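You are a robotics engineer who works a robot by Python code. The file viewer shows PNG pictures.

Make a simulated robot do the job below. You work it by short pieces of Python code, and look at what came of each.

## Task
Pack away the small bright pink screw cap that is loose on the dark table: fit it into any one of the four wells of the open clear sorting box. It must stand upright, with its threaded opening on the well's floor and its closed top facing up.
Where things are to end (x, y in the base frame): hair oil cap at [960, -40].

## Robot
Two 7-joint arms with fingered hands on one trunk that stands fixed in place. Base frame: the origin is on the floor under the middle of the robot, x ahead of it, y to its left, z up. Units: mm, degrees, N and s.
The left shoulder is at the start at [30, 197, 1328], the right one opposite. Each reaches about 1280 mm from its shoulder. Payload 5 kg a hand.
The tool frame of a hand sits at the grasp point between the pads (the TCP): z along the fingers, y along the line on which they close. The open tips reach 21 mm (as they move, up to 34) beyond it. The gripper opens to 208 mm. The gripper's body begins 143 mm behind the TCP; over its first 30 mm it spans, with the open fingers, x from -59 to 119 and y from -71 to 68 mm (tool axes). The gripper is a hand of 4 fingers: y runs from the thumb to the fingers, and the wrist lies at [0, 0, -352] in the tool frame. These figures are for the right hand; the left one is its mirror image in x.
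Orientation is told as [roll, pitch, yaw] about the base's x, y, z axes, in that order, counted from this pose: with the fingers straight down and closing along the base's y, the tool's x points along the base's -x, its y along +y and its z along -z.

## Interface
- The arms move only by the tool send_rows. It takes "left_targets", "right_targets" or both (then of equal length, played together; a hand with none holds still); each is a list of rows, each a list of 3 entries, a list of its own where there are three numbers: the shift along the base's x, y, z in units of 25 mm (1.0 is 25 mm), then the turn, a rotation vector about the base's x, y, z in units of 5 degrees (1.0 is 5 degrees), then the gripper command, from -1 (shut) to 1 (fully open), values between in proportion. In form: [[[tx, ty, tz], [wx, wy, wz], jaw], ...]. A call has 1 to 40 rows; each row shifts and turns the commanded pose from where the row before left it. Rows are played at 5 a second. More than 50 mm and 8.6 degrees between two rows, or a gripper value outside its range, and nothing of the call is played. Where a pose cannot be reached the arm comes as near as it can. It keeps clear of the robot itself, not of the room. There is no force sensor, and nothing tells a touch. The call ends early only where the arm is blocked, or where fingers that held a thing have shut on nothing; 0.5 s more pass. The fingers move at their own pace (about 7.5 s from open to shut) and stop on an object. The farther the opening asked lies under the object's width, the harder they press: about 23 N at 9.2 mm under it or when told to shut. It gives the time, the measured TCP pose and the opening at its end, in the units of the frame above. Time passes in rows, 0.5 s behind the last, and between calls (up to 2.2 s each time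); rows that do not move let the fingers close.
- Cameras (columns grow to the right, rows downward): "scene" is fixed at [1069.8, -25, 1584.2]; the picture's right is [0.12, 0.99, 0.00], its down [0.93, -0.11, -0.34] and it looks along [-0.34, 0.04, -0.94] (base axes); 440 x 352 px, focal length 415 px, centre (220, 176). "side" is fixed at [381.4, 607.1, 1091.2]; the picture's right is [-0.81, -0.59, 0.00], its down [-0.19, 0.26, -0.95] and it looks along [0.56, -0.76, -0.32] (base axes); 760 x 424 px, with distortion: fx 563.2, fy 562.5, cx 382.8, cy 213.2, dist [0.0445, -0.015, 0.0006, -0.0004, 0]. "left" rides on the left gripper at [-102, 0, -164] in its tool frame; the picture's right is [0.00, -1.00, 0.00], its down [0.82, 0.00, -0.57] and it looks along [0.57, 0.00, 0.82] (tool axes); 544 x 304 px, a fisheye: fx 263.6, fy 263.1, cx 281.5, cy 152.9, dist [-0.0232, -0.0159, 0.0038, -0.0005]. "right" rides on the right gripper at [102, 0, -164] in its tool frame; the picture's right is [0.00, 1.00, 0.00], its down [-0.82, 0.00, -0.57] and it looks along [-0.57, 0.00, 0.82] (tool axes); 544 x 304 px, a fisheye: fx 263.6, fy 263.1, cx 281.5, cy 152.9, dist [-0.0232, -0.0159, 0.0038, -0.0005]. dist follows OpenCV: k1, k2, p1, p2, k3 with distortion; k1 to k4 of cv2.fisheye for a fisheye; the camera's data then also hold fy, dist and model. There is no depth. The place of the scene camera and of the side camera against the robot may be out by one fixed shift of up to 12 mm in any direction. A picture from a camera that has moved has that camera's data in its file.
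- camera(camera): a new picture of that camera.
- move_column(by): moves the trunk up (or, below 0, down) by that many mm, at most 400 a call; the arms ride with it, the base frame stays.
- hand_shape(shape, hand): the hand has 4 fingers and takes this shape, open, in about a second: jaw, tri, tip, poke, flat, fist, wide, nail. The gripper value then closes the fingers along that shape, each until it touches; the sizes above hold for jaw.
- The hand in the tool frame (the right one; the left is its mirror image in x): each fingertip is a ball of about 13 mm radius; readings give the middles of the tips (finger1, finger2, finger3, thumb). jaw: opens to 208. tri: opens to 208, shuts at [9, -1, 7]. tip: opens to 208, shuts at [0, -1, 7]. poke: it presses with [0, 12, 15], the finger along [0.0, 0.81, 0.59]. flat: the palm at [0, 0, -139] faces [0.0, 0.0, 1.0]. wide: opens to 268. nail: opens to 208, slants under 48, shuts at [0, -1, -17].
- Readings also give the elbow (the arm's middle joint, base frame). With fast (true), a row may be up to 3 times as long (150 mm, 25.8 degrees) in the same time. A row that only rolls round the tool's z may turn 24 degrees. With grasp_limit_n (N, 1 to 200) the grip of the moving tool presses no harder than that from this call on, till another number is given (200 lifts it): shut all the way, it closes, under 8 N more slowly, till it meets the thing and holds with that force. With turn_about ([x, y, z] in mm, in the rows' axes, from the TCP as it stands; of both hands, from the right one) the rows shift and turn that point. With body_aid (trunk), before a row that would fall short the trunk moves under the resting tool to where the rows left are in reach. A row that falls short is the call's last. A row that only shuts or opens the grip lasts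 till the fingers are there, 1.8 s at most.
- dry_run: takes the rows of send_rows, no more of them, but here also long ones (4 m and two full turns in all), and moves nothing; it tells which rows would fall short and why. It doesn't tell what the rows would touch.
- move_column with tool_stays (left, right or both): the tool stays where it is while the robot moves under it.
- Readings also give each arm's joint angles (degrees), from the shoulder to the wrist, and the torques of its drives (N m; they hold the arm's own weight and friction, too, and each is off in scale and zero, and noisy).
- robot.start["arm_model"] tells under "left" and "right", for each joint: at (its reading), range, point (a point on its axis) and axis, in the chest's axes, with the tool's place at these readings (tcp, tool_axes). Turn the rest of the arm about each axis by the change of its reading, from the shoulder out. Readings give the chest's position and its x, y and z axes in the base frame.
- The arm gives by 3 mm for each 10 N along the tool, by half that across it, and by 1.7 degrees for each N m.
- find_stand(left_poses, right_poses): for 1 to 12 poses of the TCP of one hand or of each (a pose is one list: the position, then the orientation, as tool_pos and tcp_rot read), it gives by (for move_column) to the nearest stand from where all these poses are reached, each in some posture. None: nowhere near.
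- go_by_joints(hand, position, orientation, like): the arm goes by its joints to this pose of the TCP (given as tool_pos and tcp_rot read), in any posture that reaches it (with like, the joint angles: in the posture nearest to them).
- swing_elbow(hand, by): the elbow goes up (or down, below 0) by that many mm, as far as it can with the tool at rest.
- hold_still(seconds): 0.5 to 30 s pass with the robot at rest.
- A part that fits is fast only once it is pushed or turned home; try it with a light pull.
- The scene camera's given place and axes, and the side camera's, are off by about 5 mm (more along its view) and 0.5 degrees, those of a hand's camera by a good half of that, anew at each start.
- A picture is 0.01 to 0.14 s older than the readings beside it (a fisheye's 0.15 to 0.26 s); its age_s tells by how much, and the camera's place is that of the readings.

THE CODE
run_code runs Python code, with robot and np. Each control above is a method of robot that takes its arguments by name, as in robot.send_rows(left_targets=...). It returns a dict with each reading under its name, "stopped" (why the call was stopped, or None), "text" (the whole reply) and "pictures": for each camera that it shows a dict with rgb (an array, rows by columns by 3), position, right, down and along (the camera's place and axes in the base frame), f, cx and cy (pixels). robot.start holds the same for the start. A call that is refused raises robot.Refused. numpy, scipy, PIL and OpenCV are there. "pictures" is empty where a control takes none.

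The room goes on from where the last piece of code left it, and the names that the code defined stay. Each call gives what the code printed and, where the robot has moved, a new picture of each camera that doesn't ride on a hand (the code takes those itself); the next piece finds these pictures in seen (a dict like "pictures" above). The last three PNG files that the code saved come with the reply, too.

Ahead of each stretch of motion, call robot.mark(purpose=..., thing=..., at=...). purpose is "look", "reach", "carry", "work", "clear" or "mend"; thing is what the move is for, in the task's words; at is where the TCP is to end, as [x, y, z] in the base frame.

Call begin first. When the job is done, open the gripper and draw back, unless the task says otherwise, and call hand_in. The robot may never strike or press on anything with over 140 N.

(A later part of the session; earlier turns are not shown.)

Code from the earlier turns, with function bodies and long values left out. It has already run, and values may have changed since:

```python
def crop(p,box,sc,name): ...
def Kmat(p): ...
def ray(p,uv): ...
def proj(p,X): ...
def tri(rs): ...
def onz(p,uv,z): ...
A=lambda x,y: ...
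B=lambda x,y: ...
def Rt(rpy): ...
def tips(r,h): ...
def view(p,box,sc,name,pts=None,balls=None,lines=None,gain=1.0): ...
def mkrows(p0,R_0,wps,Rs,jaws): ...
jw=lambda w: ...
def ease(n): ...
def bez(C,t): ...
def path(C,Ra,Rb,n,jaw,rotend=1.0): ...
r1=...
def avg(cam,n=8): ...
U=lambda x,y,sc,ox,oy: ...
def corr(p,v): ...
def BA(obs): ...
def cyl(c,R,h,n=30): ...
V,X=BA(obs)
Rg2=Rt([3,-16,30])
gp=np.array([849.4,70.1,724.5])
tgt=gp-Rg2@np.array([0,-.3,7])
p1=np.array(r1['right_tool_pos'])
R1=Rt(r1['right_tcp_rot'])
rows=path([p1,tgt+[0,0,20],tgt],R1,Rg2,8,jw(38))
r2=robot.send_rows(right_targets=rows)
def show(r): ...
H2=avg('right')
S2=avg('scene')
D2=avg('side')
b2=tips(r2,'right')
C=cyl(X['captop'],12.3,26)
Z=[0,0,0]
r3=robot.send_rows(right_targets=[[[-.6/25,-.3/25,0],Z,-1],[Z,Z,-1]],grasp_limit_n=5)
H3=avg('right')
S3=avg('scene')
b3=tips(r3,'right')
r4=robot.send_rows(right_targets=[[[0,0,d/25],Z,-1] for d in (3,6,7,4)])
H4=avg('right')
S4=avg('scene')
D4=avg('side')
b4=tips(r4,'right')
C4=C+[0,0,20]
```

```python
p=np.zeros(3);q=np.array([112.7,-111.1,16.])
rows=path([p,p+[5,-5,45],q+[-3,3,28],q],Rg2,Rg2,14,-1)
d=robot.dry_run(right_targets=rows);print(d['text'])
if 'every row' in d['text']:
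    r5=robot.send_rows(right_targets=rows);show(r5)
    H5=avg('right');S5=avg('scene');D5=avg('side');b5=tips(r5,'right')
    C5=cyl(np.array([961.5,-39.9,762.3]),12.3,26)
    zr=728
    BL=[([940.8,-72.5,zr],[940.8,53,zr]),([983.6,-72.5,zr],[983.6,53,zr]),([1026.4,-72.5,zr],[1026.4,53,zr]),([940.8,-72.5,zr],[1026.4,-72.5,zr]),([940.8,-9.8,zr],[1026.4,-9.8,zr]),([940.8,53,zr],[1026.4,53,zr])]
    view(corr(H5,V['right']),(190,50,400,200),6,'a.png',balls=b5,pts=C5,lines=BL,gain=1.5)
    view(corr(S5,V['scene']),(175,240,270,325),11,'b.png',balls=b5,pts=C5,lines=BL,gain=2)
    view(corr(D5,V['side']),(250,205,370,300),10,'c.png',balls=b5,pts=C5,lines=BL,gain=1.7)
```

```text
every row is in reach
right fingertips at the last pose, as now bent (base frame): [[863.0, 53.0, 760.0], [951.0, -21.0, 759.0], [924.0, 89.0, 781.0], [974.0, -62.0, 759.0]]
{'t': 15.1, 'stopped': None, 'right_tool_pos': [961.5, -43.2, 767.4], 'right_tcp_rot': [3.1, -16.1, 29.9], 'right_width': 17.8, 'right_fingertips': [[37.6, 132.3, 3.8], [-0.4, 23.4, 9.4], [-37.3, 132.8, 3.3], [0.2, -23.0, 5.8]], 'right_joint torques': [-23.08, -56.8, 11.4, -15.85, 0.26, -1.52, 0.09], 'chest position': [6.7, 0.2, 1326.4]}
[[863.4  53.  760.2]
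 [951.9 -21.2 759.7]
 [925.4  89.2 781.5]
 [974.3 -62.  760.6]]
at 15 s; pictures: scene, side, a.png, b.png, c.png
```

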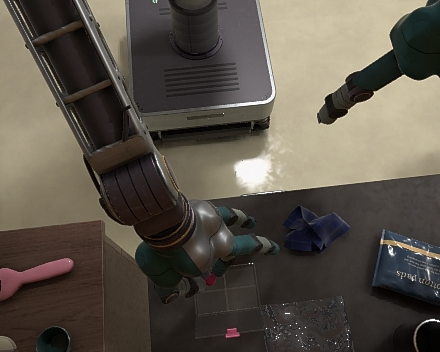

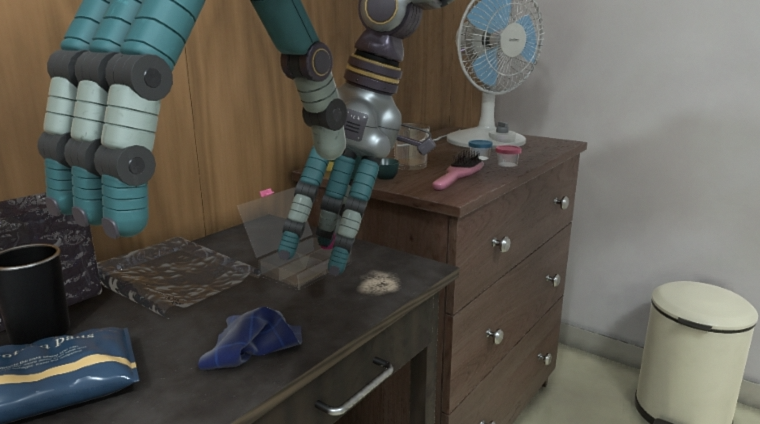

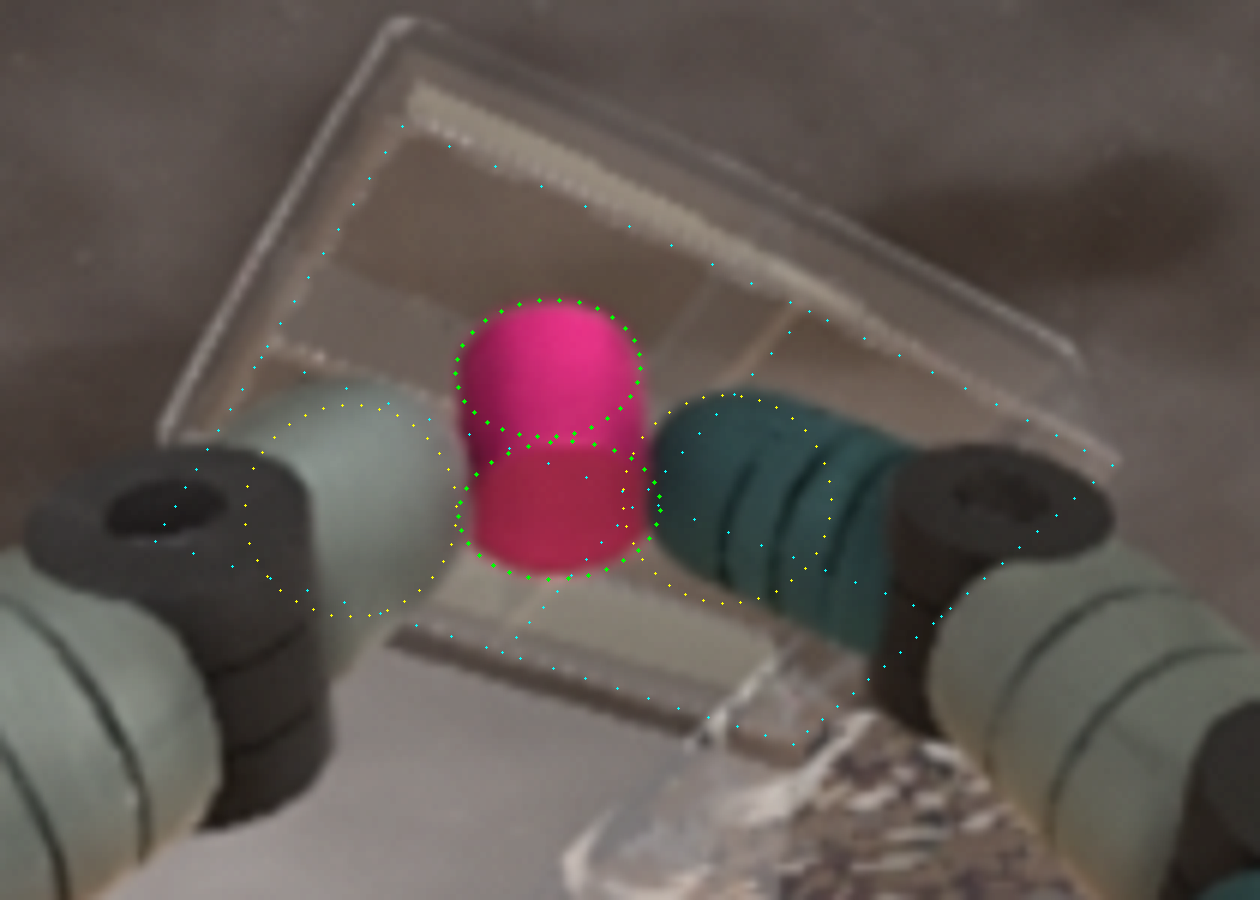

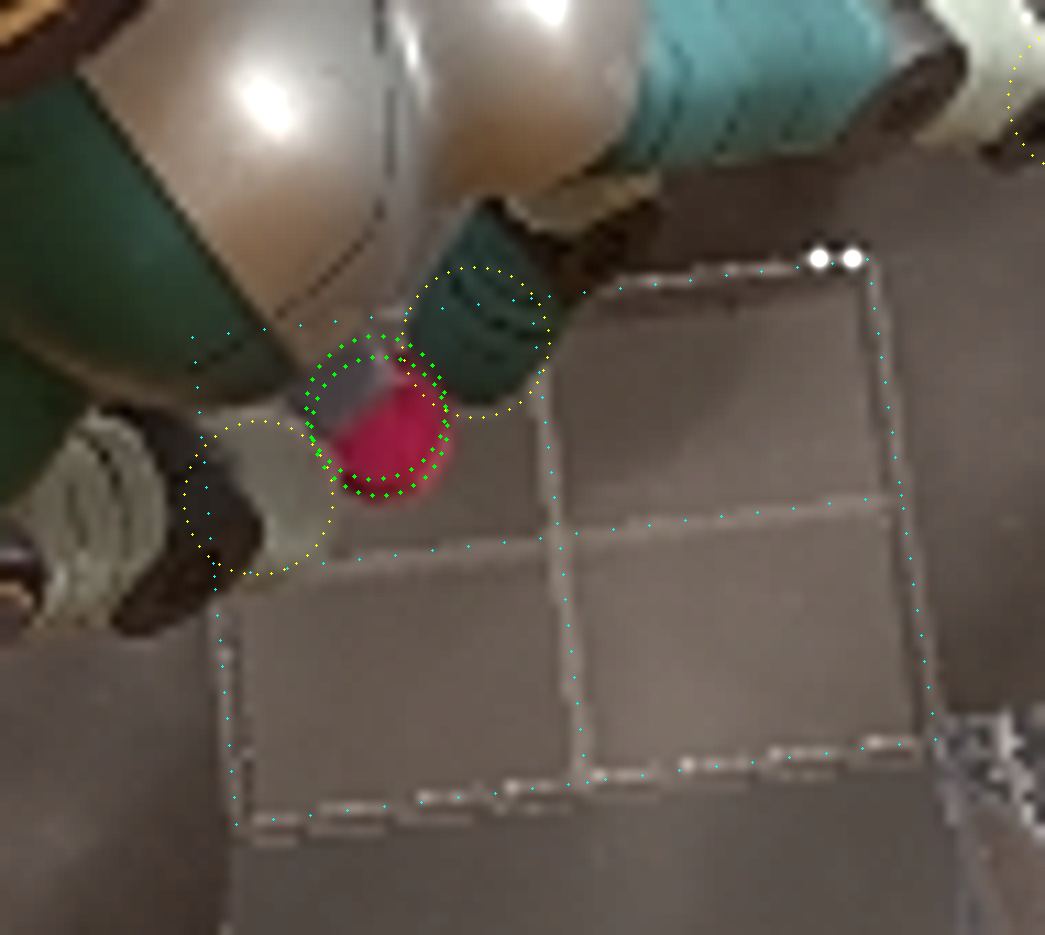

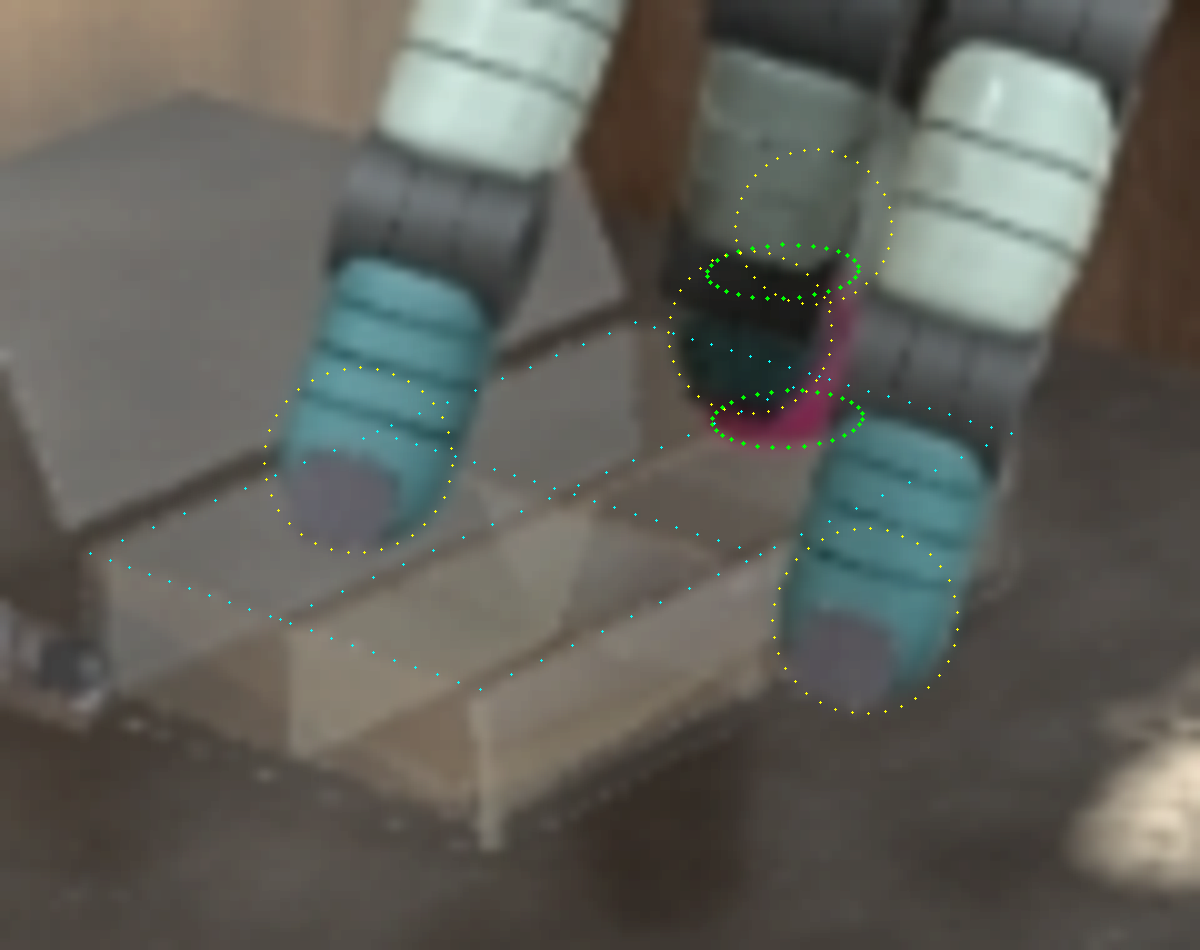

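```python
rows=path([np.zeros(3),np.array([-.8,-.2,-20.5])],Rg2,Rg2,7,-1)
r6=robot.send_rows(right_targets=rows);show(r6)
H6=avg('right');S6=avg('scene');D6=avg('side');b6=tips(r6,'right')
C6=cyl(np.array([961.5,-39.9,741.8]),12.3,26)
view(corr(H6,V['right']),(190,50,400,200),6,'a.png',balls=b6,pts=C6,lines=BL,gain=1.5)
view(corr(S6,V['scene']),(175,240,270,325),11,'b.png',balls=b6,pts=C6,lines=BL,gain=2)
view(corr(D6,V['side']),(250,205,370,300),10,'c.png',balls=b6,pts=C6,lines=BL,gain=1.7)
```

```text
{'t': 16.7, 'stopped': None, 'right_tool_pos': [959.6, -42.5, 747.5], 'right_tcp_rot': [3.1, -16.1, 29.9], 'right_width': 17.9, 'right_fingertips': [[37.6, 132.3, 3.8], [0.2, 22.9, 9.0], [-37.3, 132.8, 3.3], [0.2, -23.0, 5.8]], 'right_joint torques': [-20.92, -52.85, 10.33, -14.23, 0.22, -0.91, 0.17], 'chest position': [6.4, 0.3, 1326.5]}
[[861.5  53.7 740.3]
 [949.7 -21.3 740. ]
 [923.5  89.9 761.6]
 [972.4 -61.3 740.7]]
at 17 s; pictures: scene, side, a.png, b.png, c.png
```

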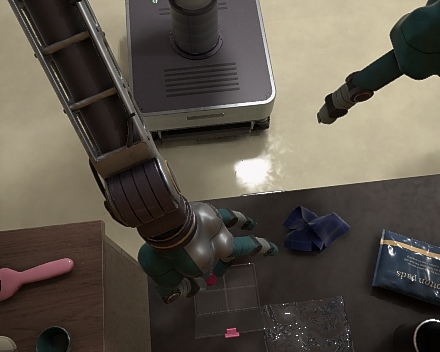

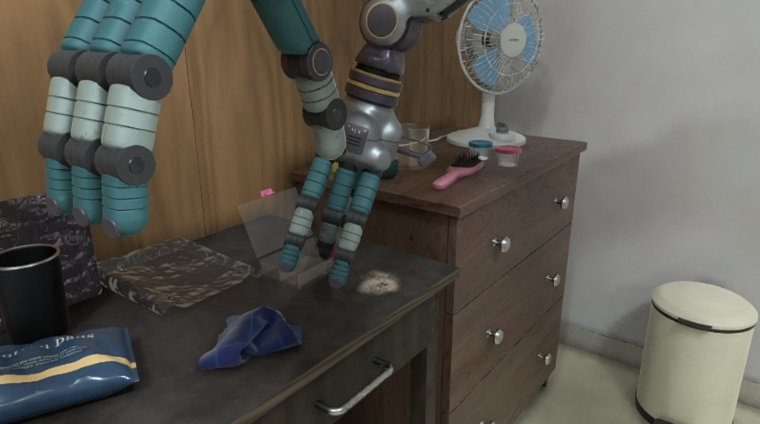

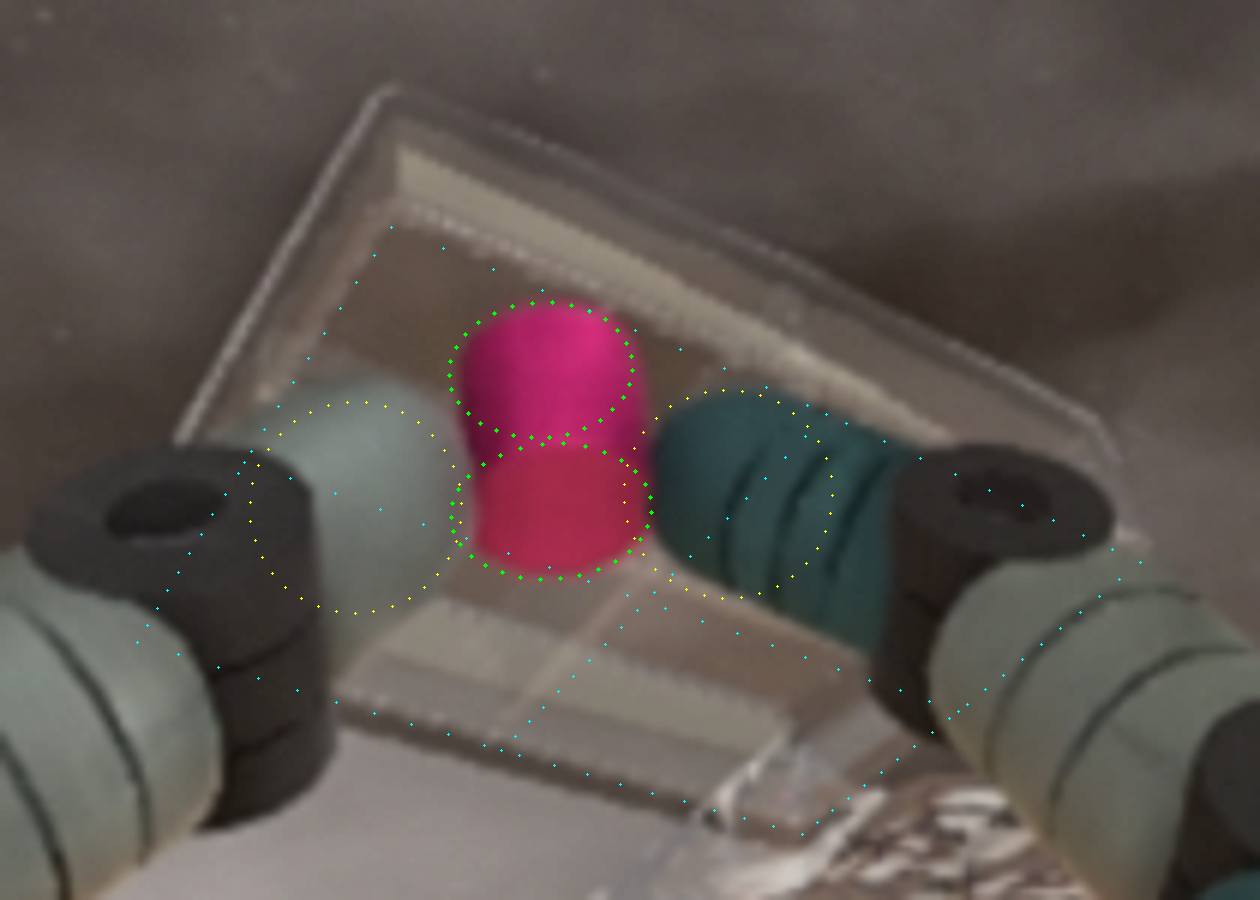

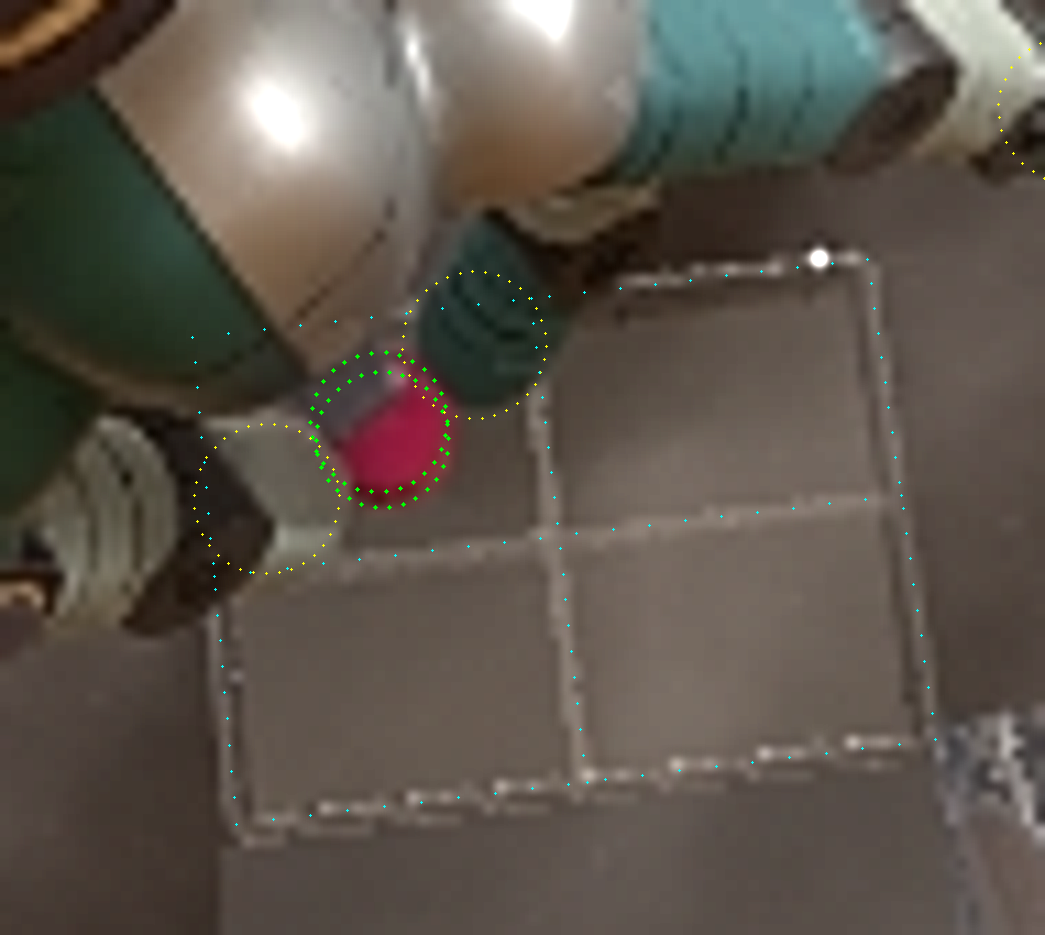

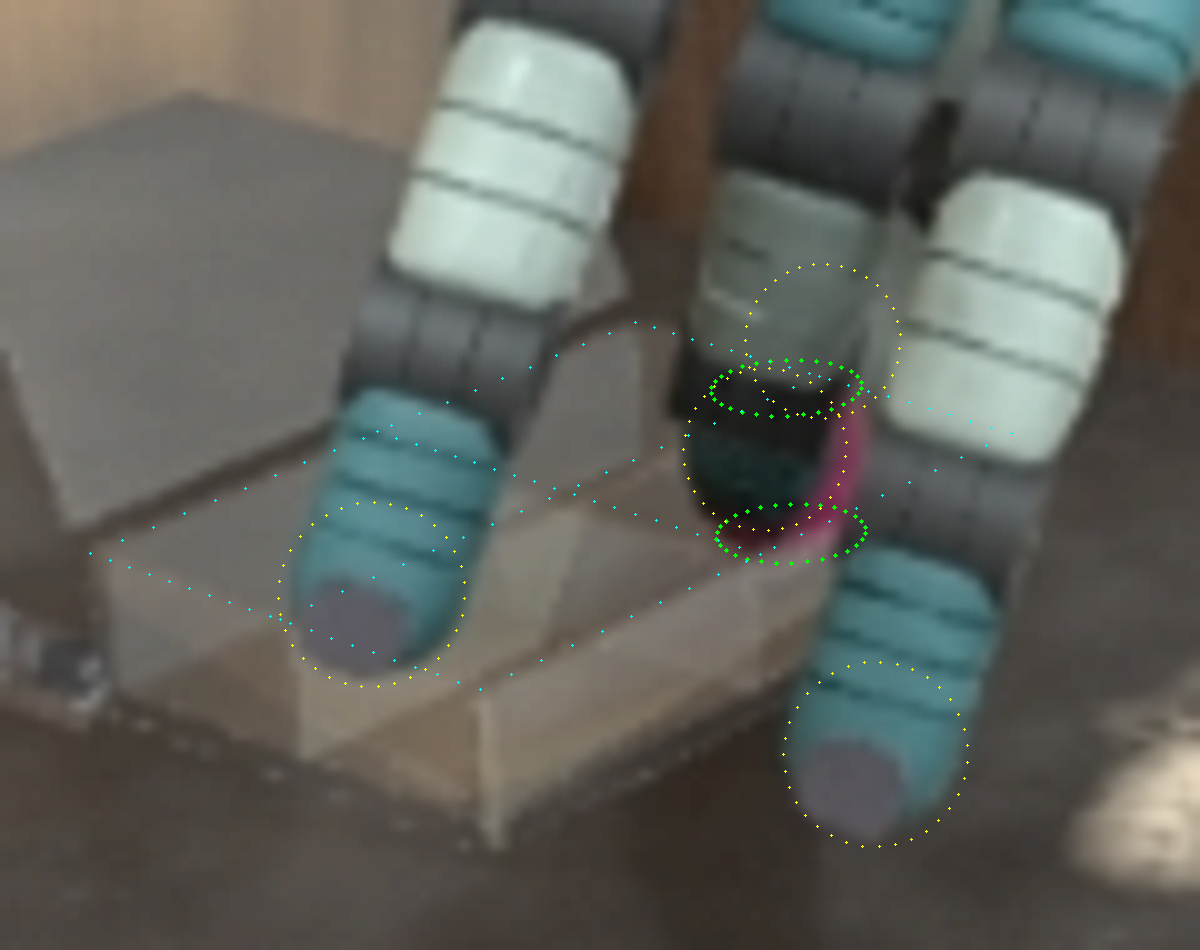

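```python
robot.mark(purpose='clear',thing='bright pink screw cap',at=[960,-42,749])
rows=[[[0,0,dz/25],Z,jw(w)] for dz,w in ((.5,18),(.5,21.2),(.5,24.4),(.5,27.6))]+[[Z,Z,jw(27.6)]]
r7=robot.send_rows(right_targets=rows);show(r7)
H7=avg('right');S7=avg('scene');D7=avg('side');b7=tips(r7,'right')
C7=cyl(np.array([961.5,-39.9,729.5]),12.3,26)
view(corr(H7,V['right']),(190,50,400,200),6,'a.png',pts=C7,lines=BL,gain=1.5)
view(corr(S7,V['scene']),(175,240,270,325),11,'b.png',pts=C7,lines=BL,gain=2)
view(corr(D7,V['side']),(250,205,370,300),10,'c.png',pts=C7,lines=BL,gain=1.7)
```

```text
{'t': 18.1, 'stopped': None, 'right_tool_pos': [959.2, -42.7, 748.1], 'right_tcp_rot': [3.1, -16.1, 29.9], 'right_width': 28.2, 'right_fingertips': [[37.6, 132.3, 3.8], [0.6, 29.0, 8.6], [-37.3, 132.8, 3.3], [-0.4, -30.3, 6.1]], 'right_joint torques': [-21.73, -54.85, 11.02, -16.48, 0.51, -1.27, 0.18], 'chest position': [6.6, 0.3, 1326.4]}
[[861.1  53.5 740.9]
 [945.7 -16.5 741.2]
 [923.1  89.7 762.2]
 [976.3 -67.4 740.8]]
at 18 s; pictures: scene, side, a.png, b.png, c.png
```

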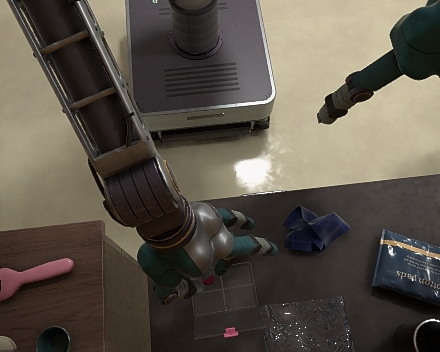

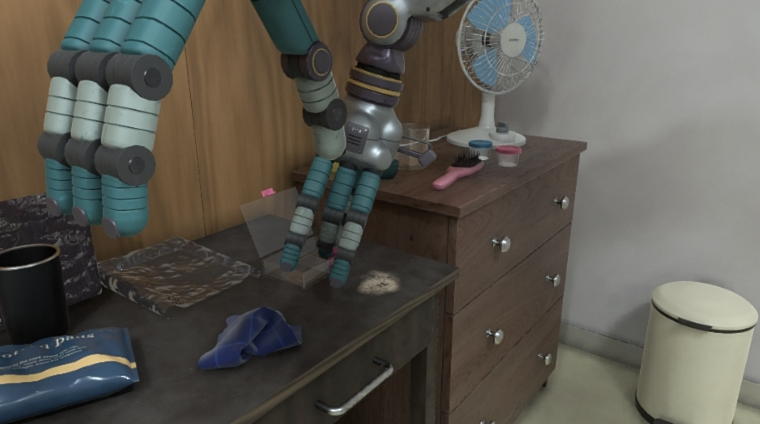

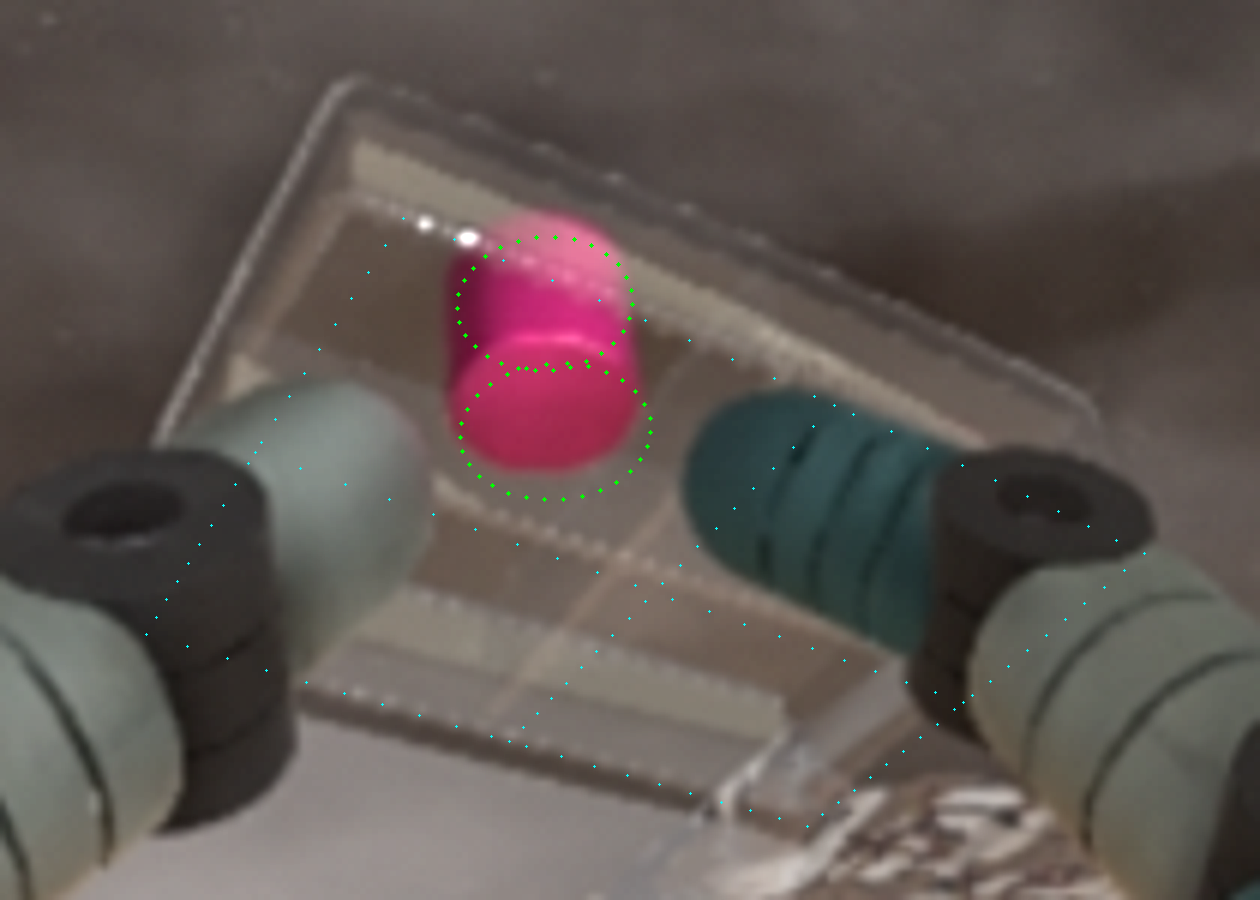

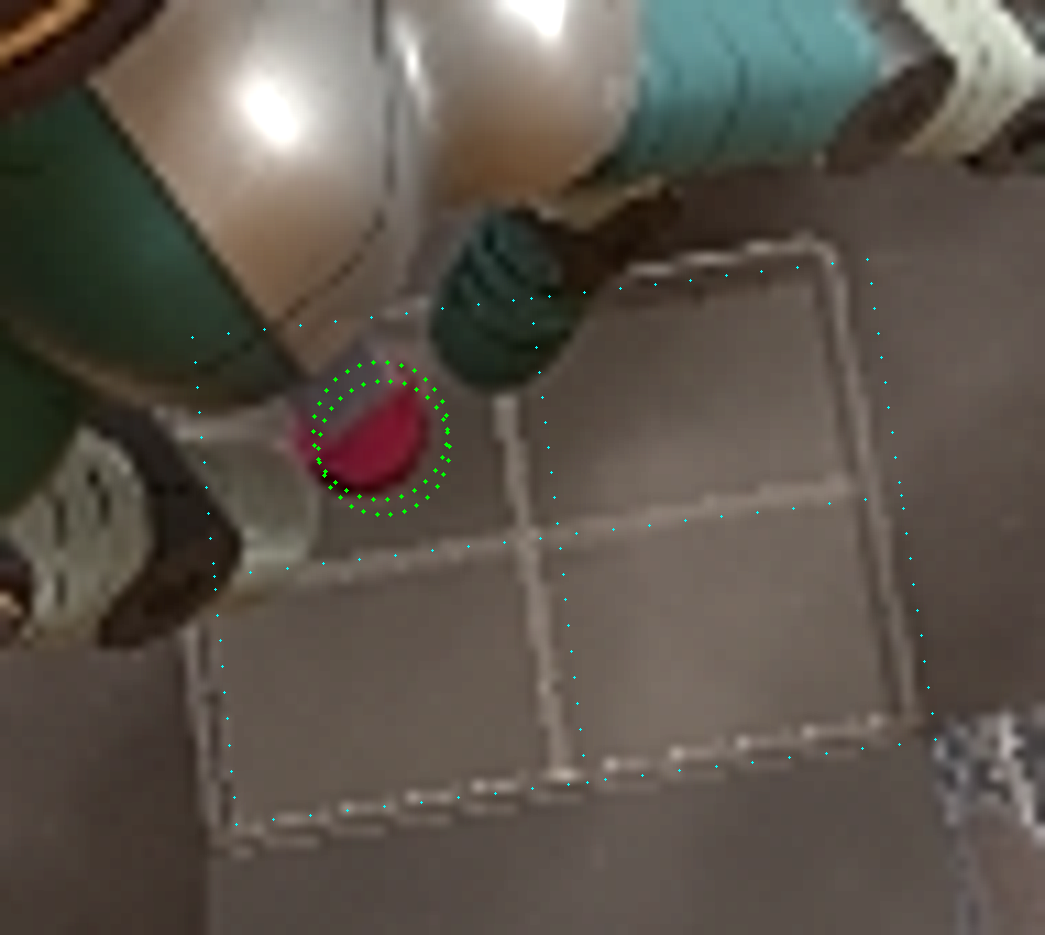

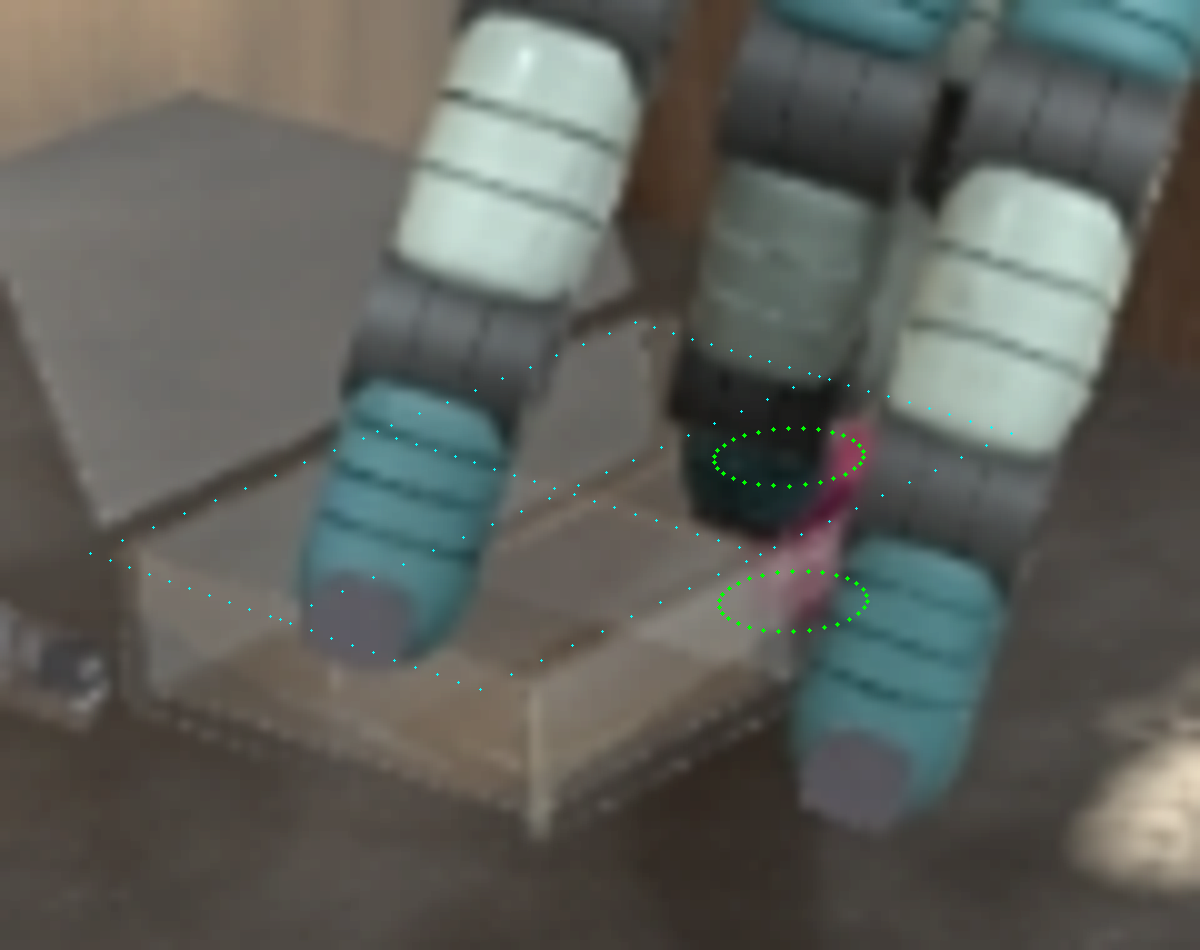

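```python
robot.mark(purpose='clear',thing='bright pink screw cap',at=[870,-80,890])
p=np.array(r7['right_tool_pos']);q=np.array([870,-80,890.])
n=16
rows=path([p,p+[0,0,70],q+[40,15,-25],q],Rg2,Rg2,n,[jw(27.6)]*4+[1]*(n-4))
r8=robot.send_rows(right_targets=rows);show(r8)
H8=avg('right');S8=avg('scene');D8=avg('side')
view(corr(S8,V['scene']),(175,240,270,345),10,'b.png',gain=2)
view(corr(D8,V['side']),(250,205,370,300),10,'c.png',gain=1.7)
view(H8,(0,0,544,304),2,'a.png')
```

```text
{'t': 21.9, 'stopped': None, 'right_tool_pos': [871.4, -78.9, 888.5], 'right_tcp_rot': [3.1, -16.0, 29.9], 'right_width': 206.2, 'right_fingertips': [[37.2, 164.3, -19.9], [-0.8, 116.4, 8.7], [-37.3, 163.7, -20.6], [0.3, -118.7, 5.0]], 'right_joint torques': [-21.55, -49.97, 14.88, -15.39, 0.42, -1.39, 0.17], 'chest position': [6.5, 0.0, 1326.4]}
[[ 752.3   40.6  905.9]
 [ 814.5   23.   886.4]
 [ 814.5   75.7  927.1]
 [ 932.8 -180.   877.4]]
at 22 s; pictures: scene, side, b.png, c.png, a.png
```

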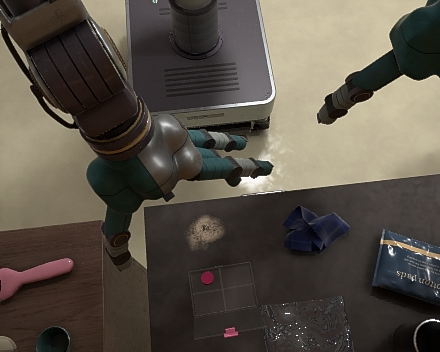

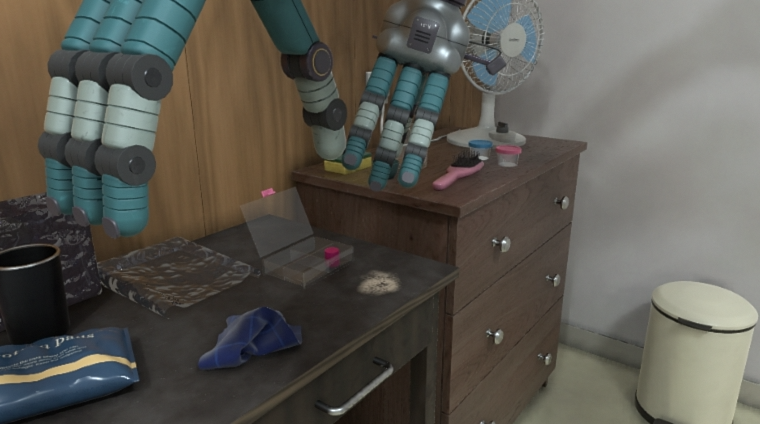

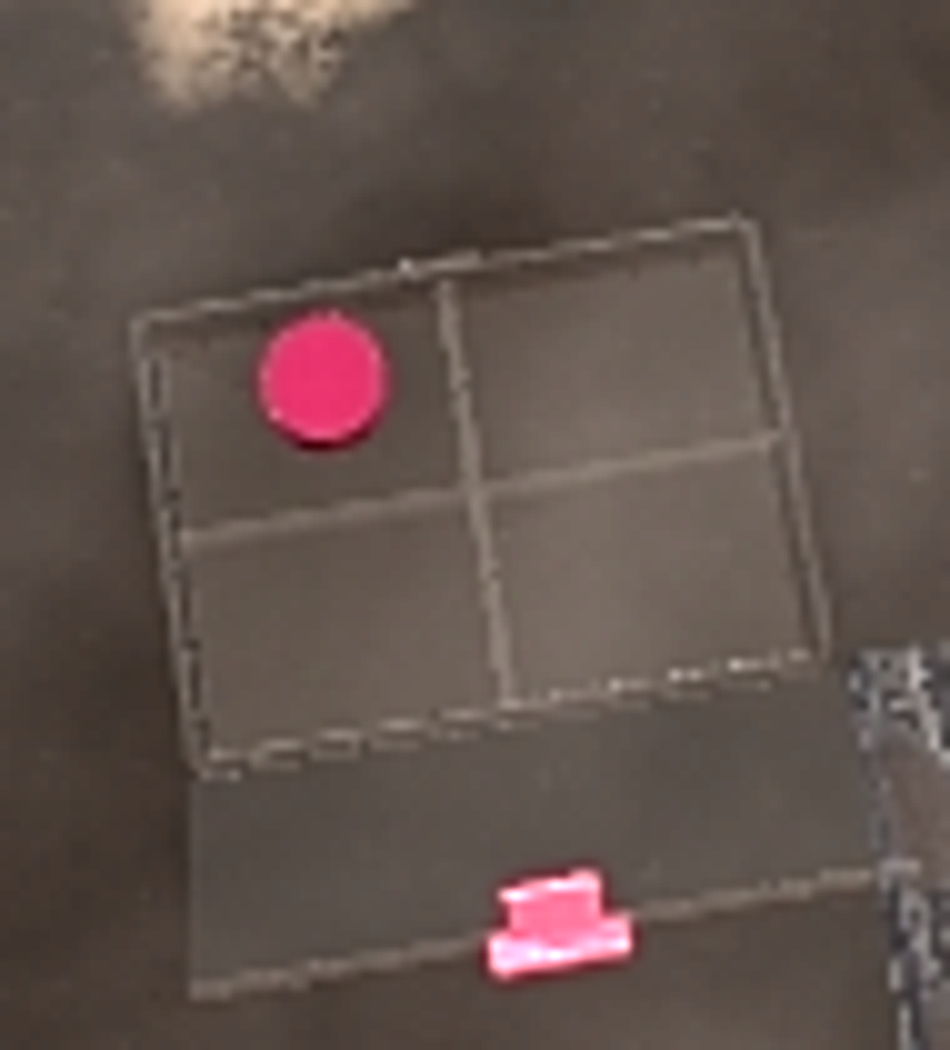

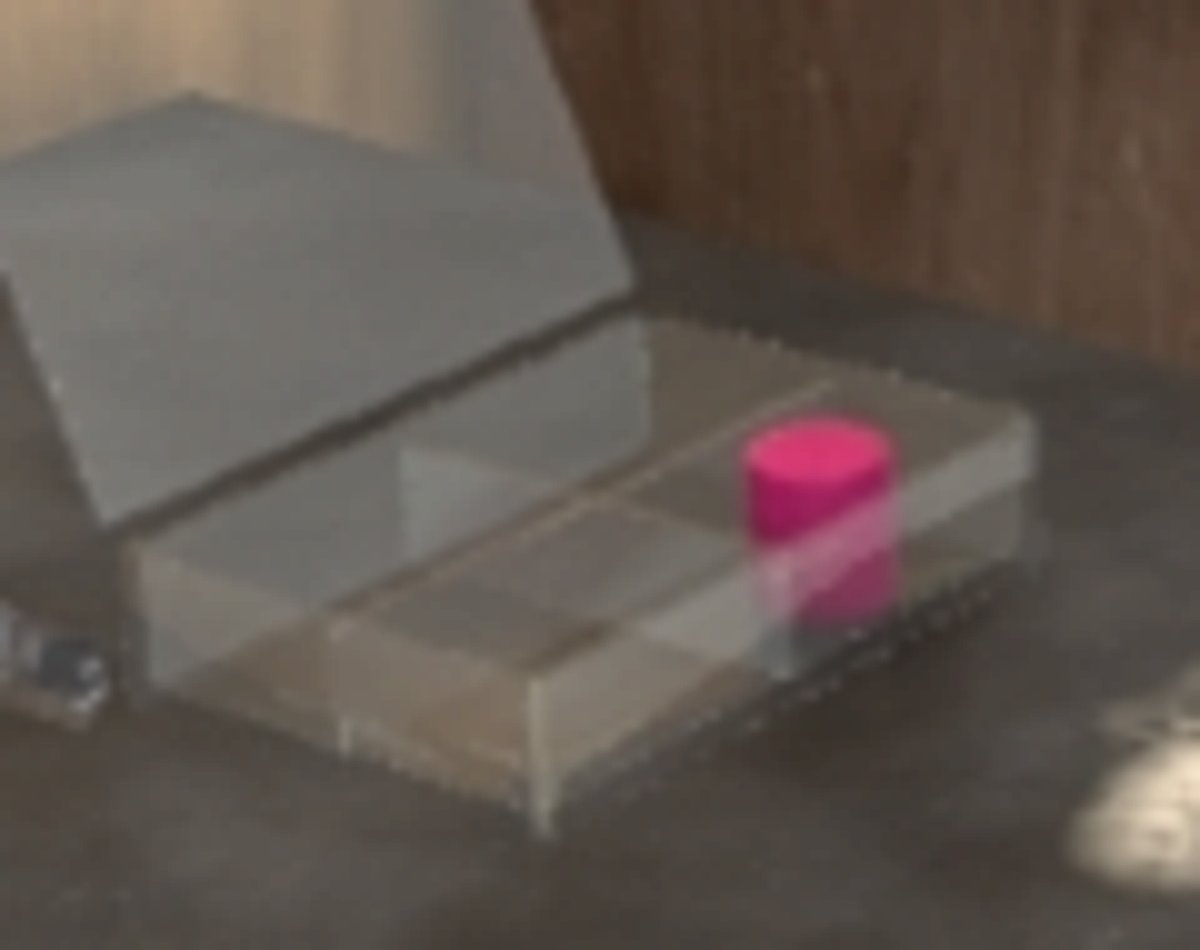

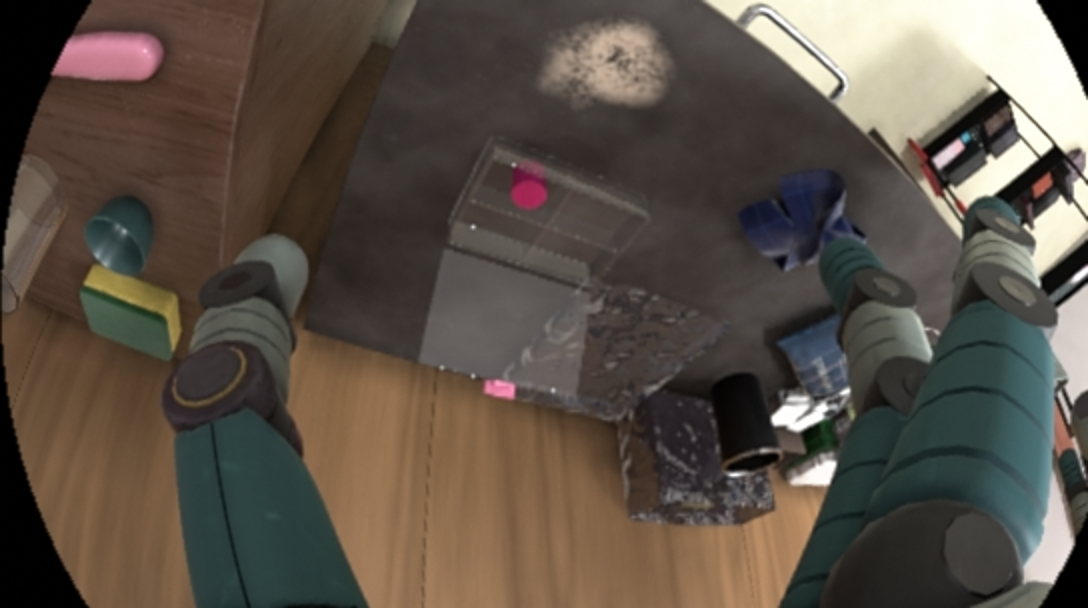

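```python
Sc=corr(S8,V['scene']);Dc=corr(D8,V['side'])
print('cap top',tri([ray(Sc,U(323,378,10,175,240)),ray(Dc,U(820,447,10,250,205))]))
a=onz(Sc,U(137,323,10,175,240),727.5);b=onz(Sc,U(748,220,10,175,240),727.5)
print(a-X['nearR'],b-X['nearL'],np.degrees(np.arctan2(a[0]-b[0],b[1]-a[1])))
```

```text
cap top (array([958.5, -44.2, 730.4]), [np.float64(0.13572459520500804), np.float64(0.1357245952049096)])
[ 2.3 -7.8 -1.1] [-4.2 -8.1  0.6] 2.909979567385918
at 22 s; pictures: none, as the robot has not moved
```

Request:
hand_in()

```text
Handed in.
```

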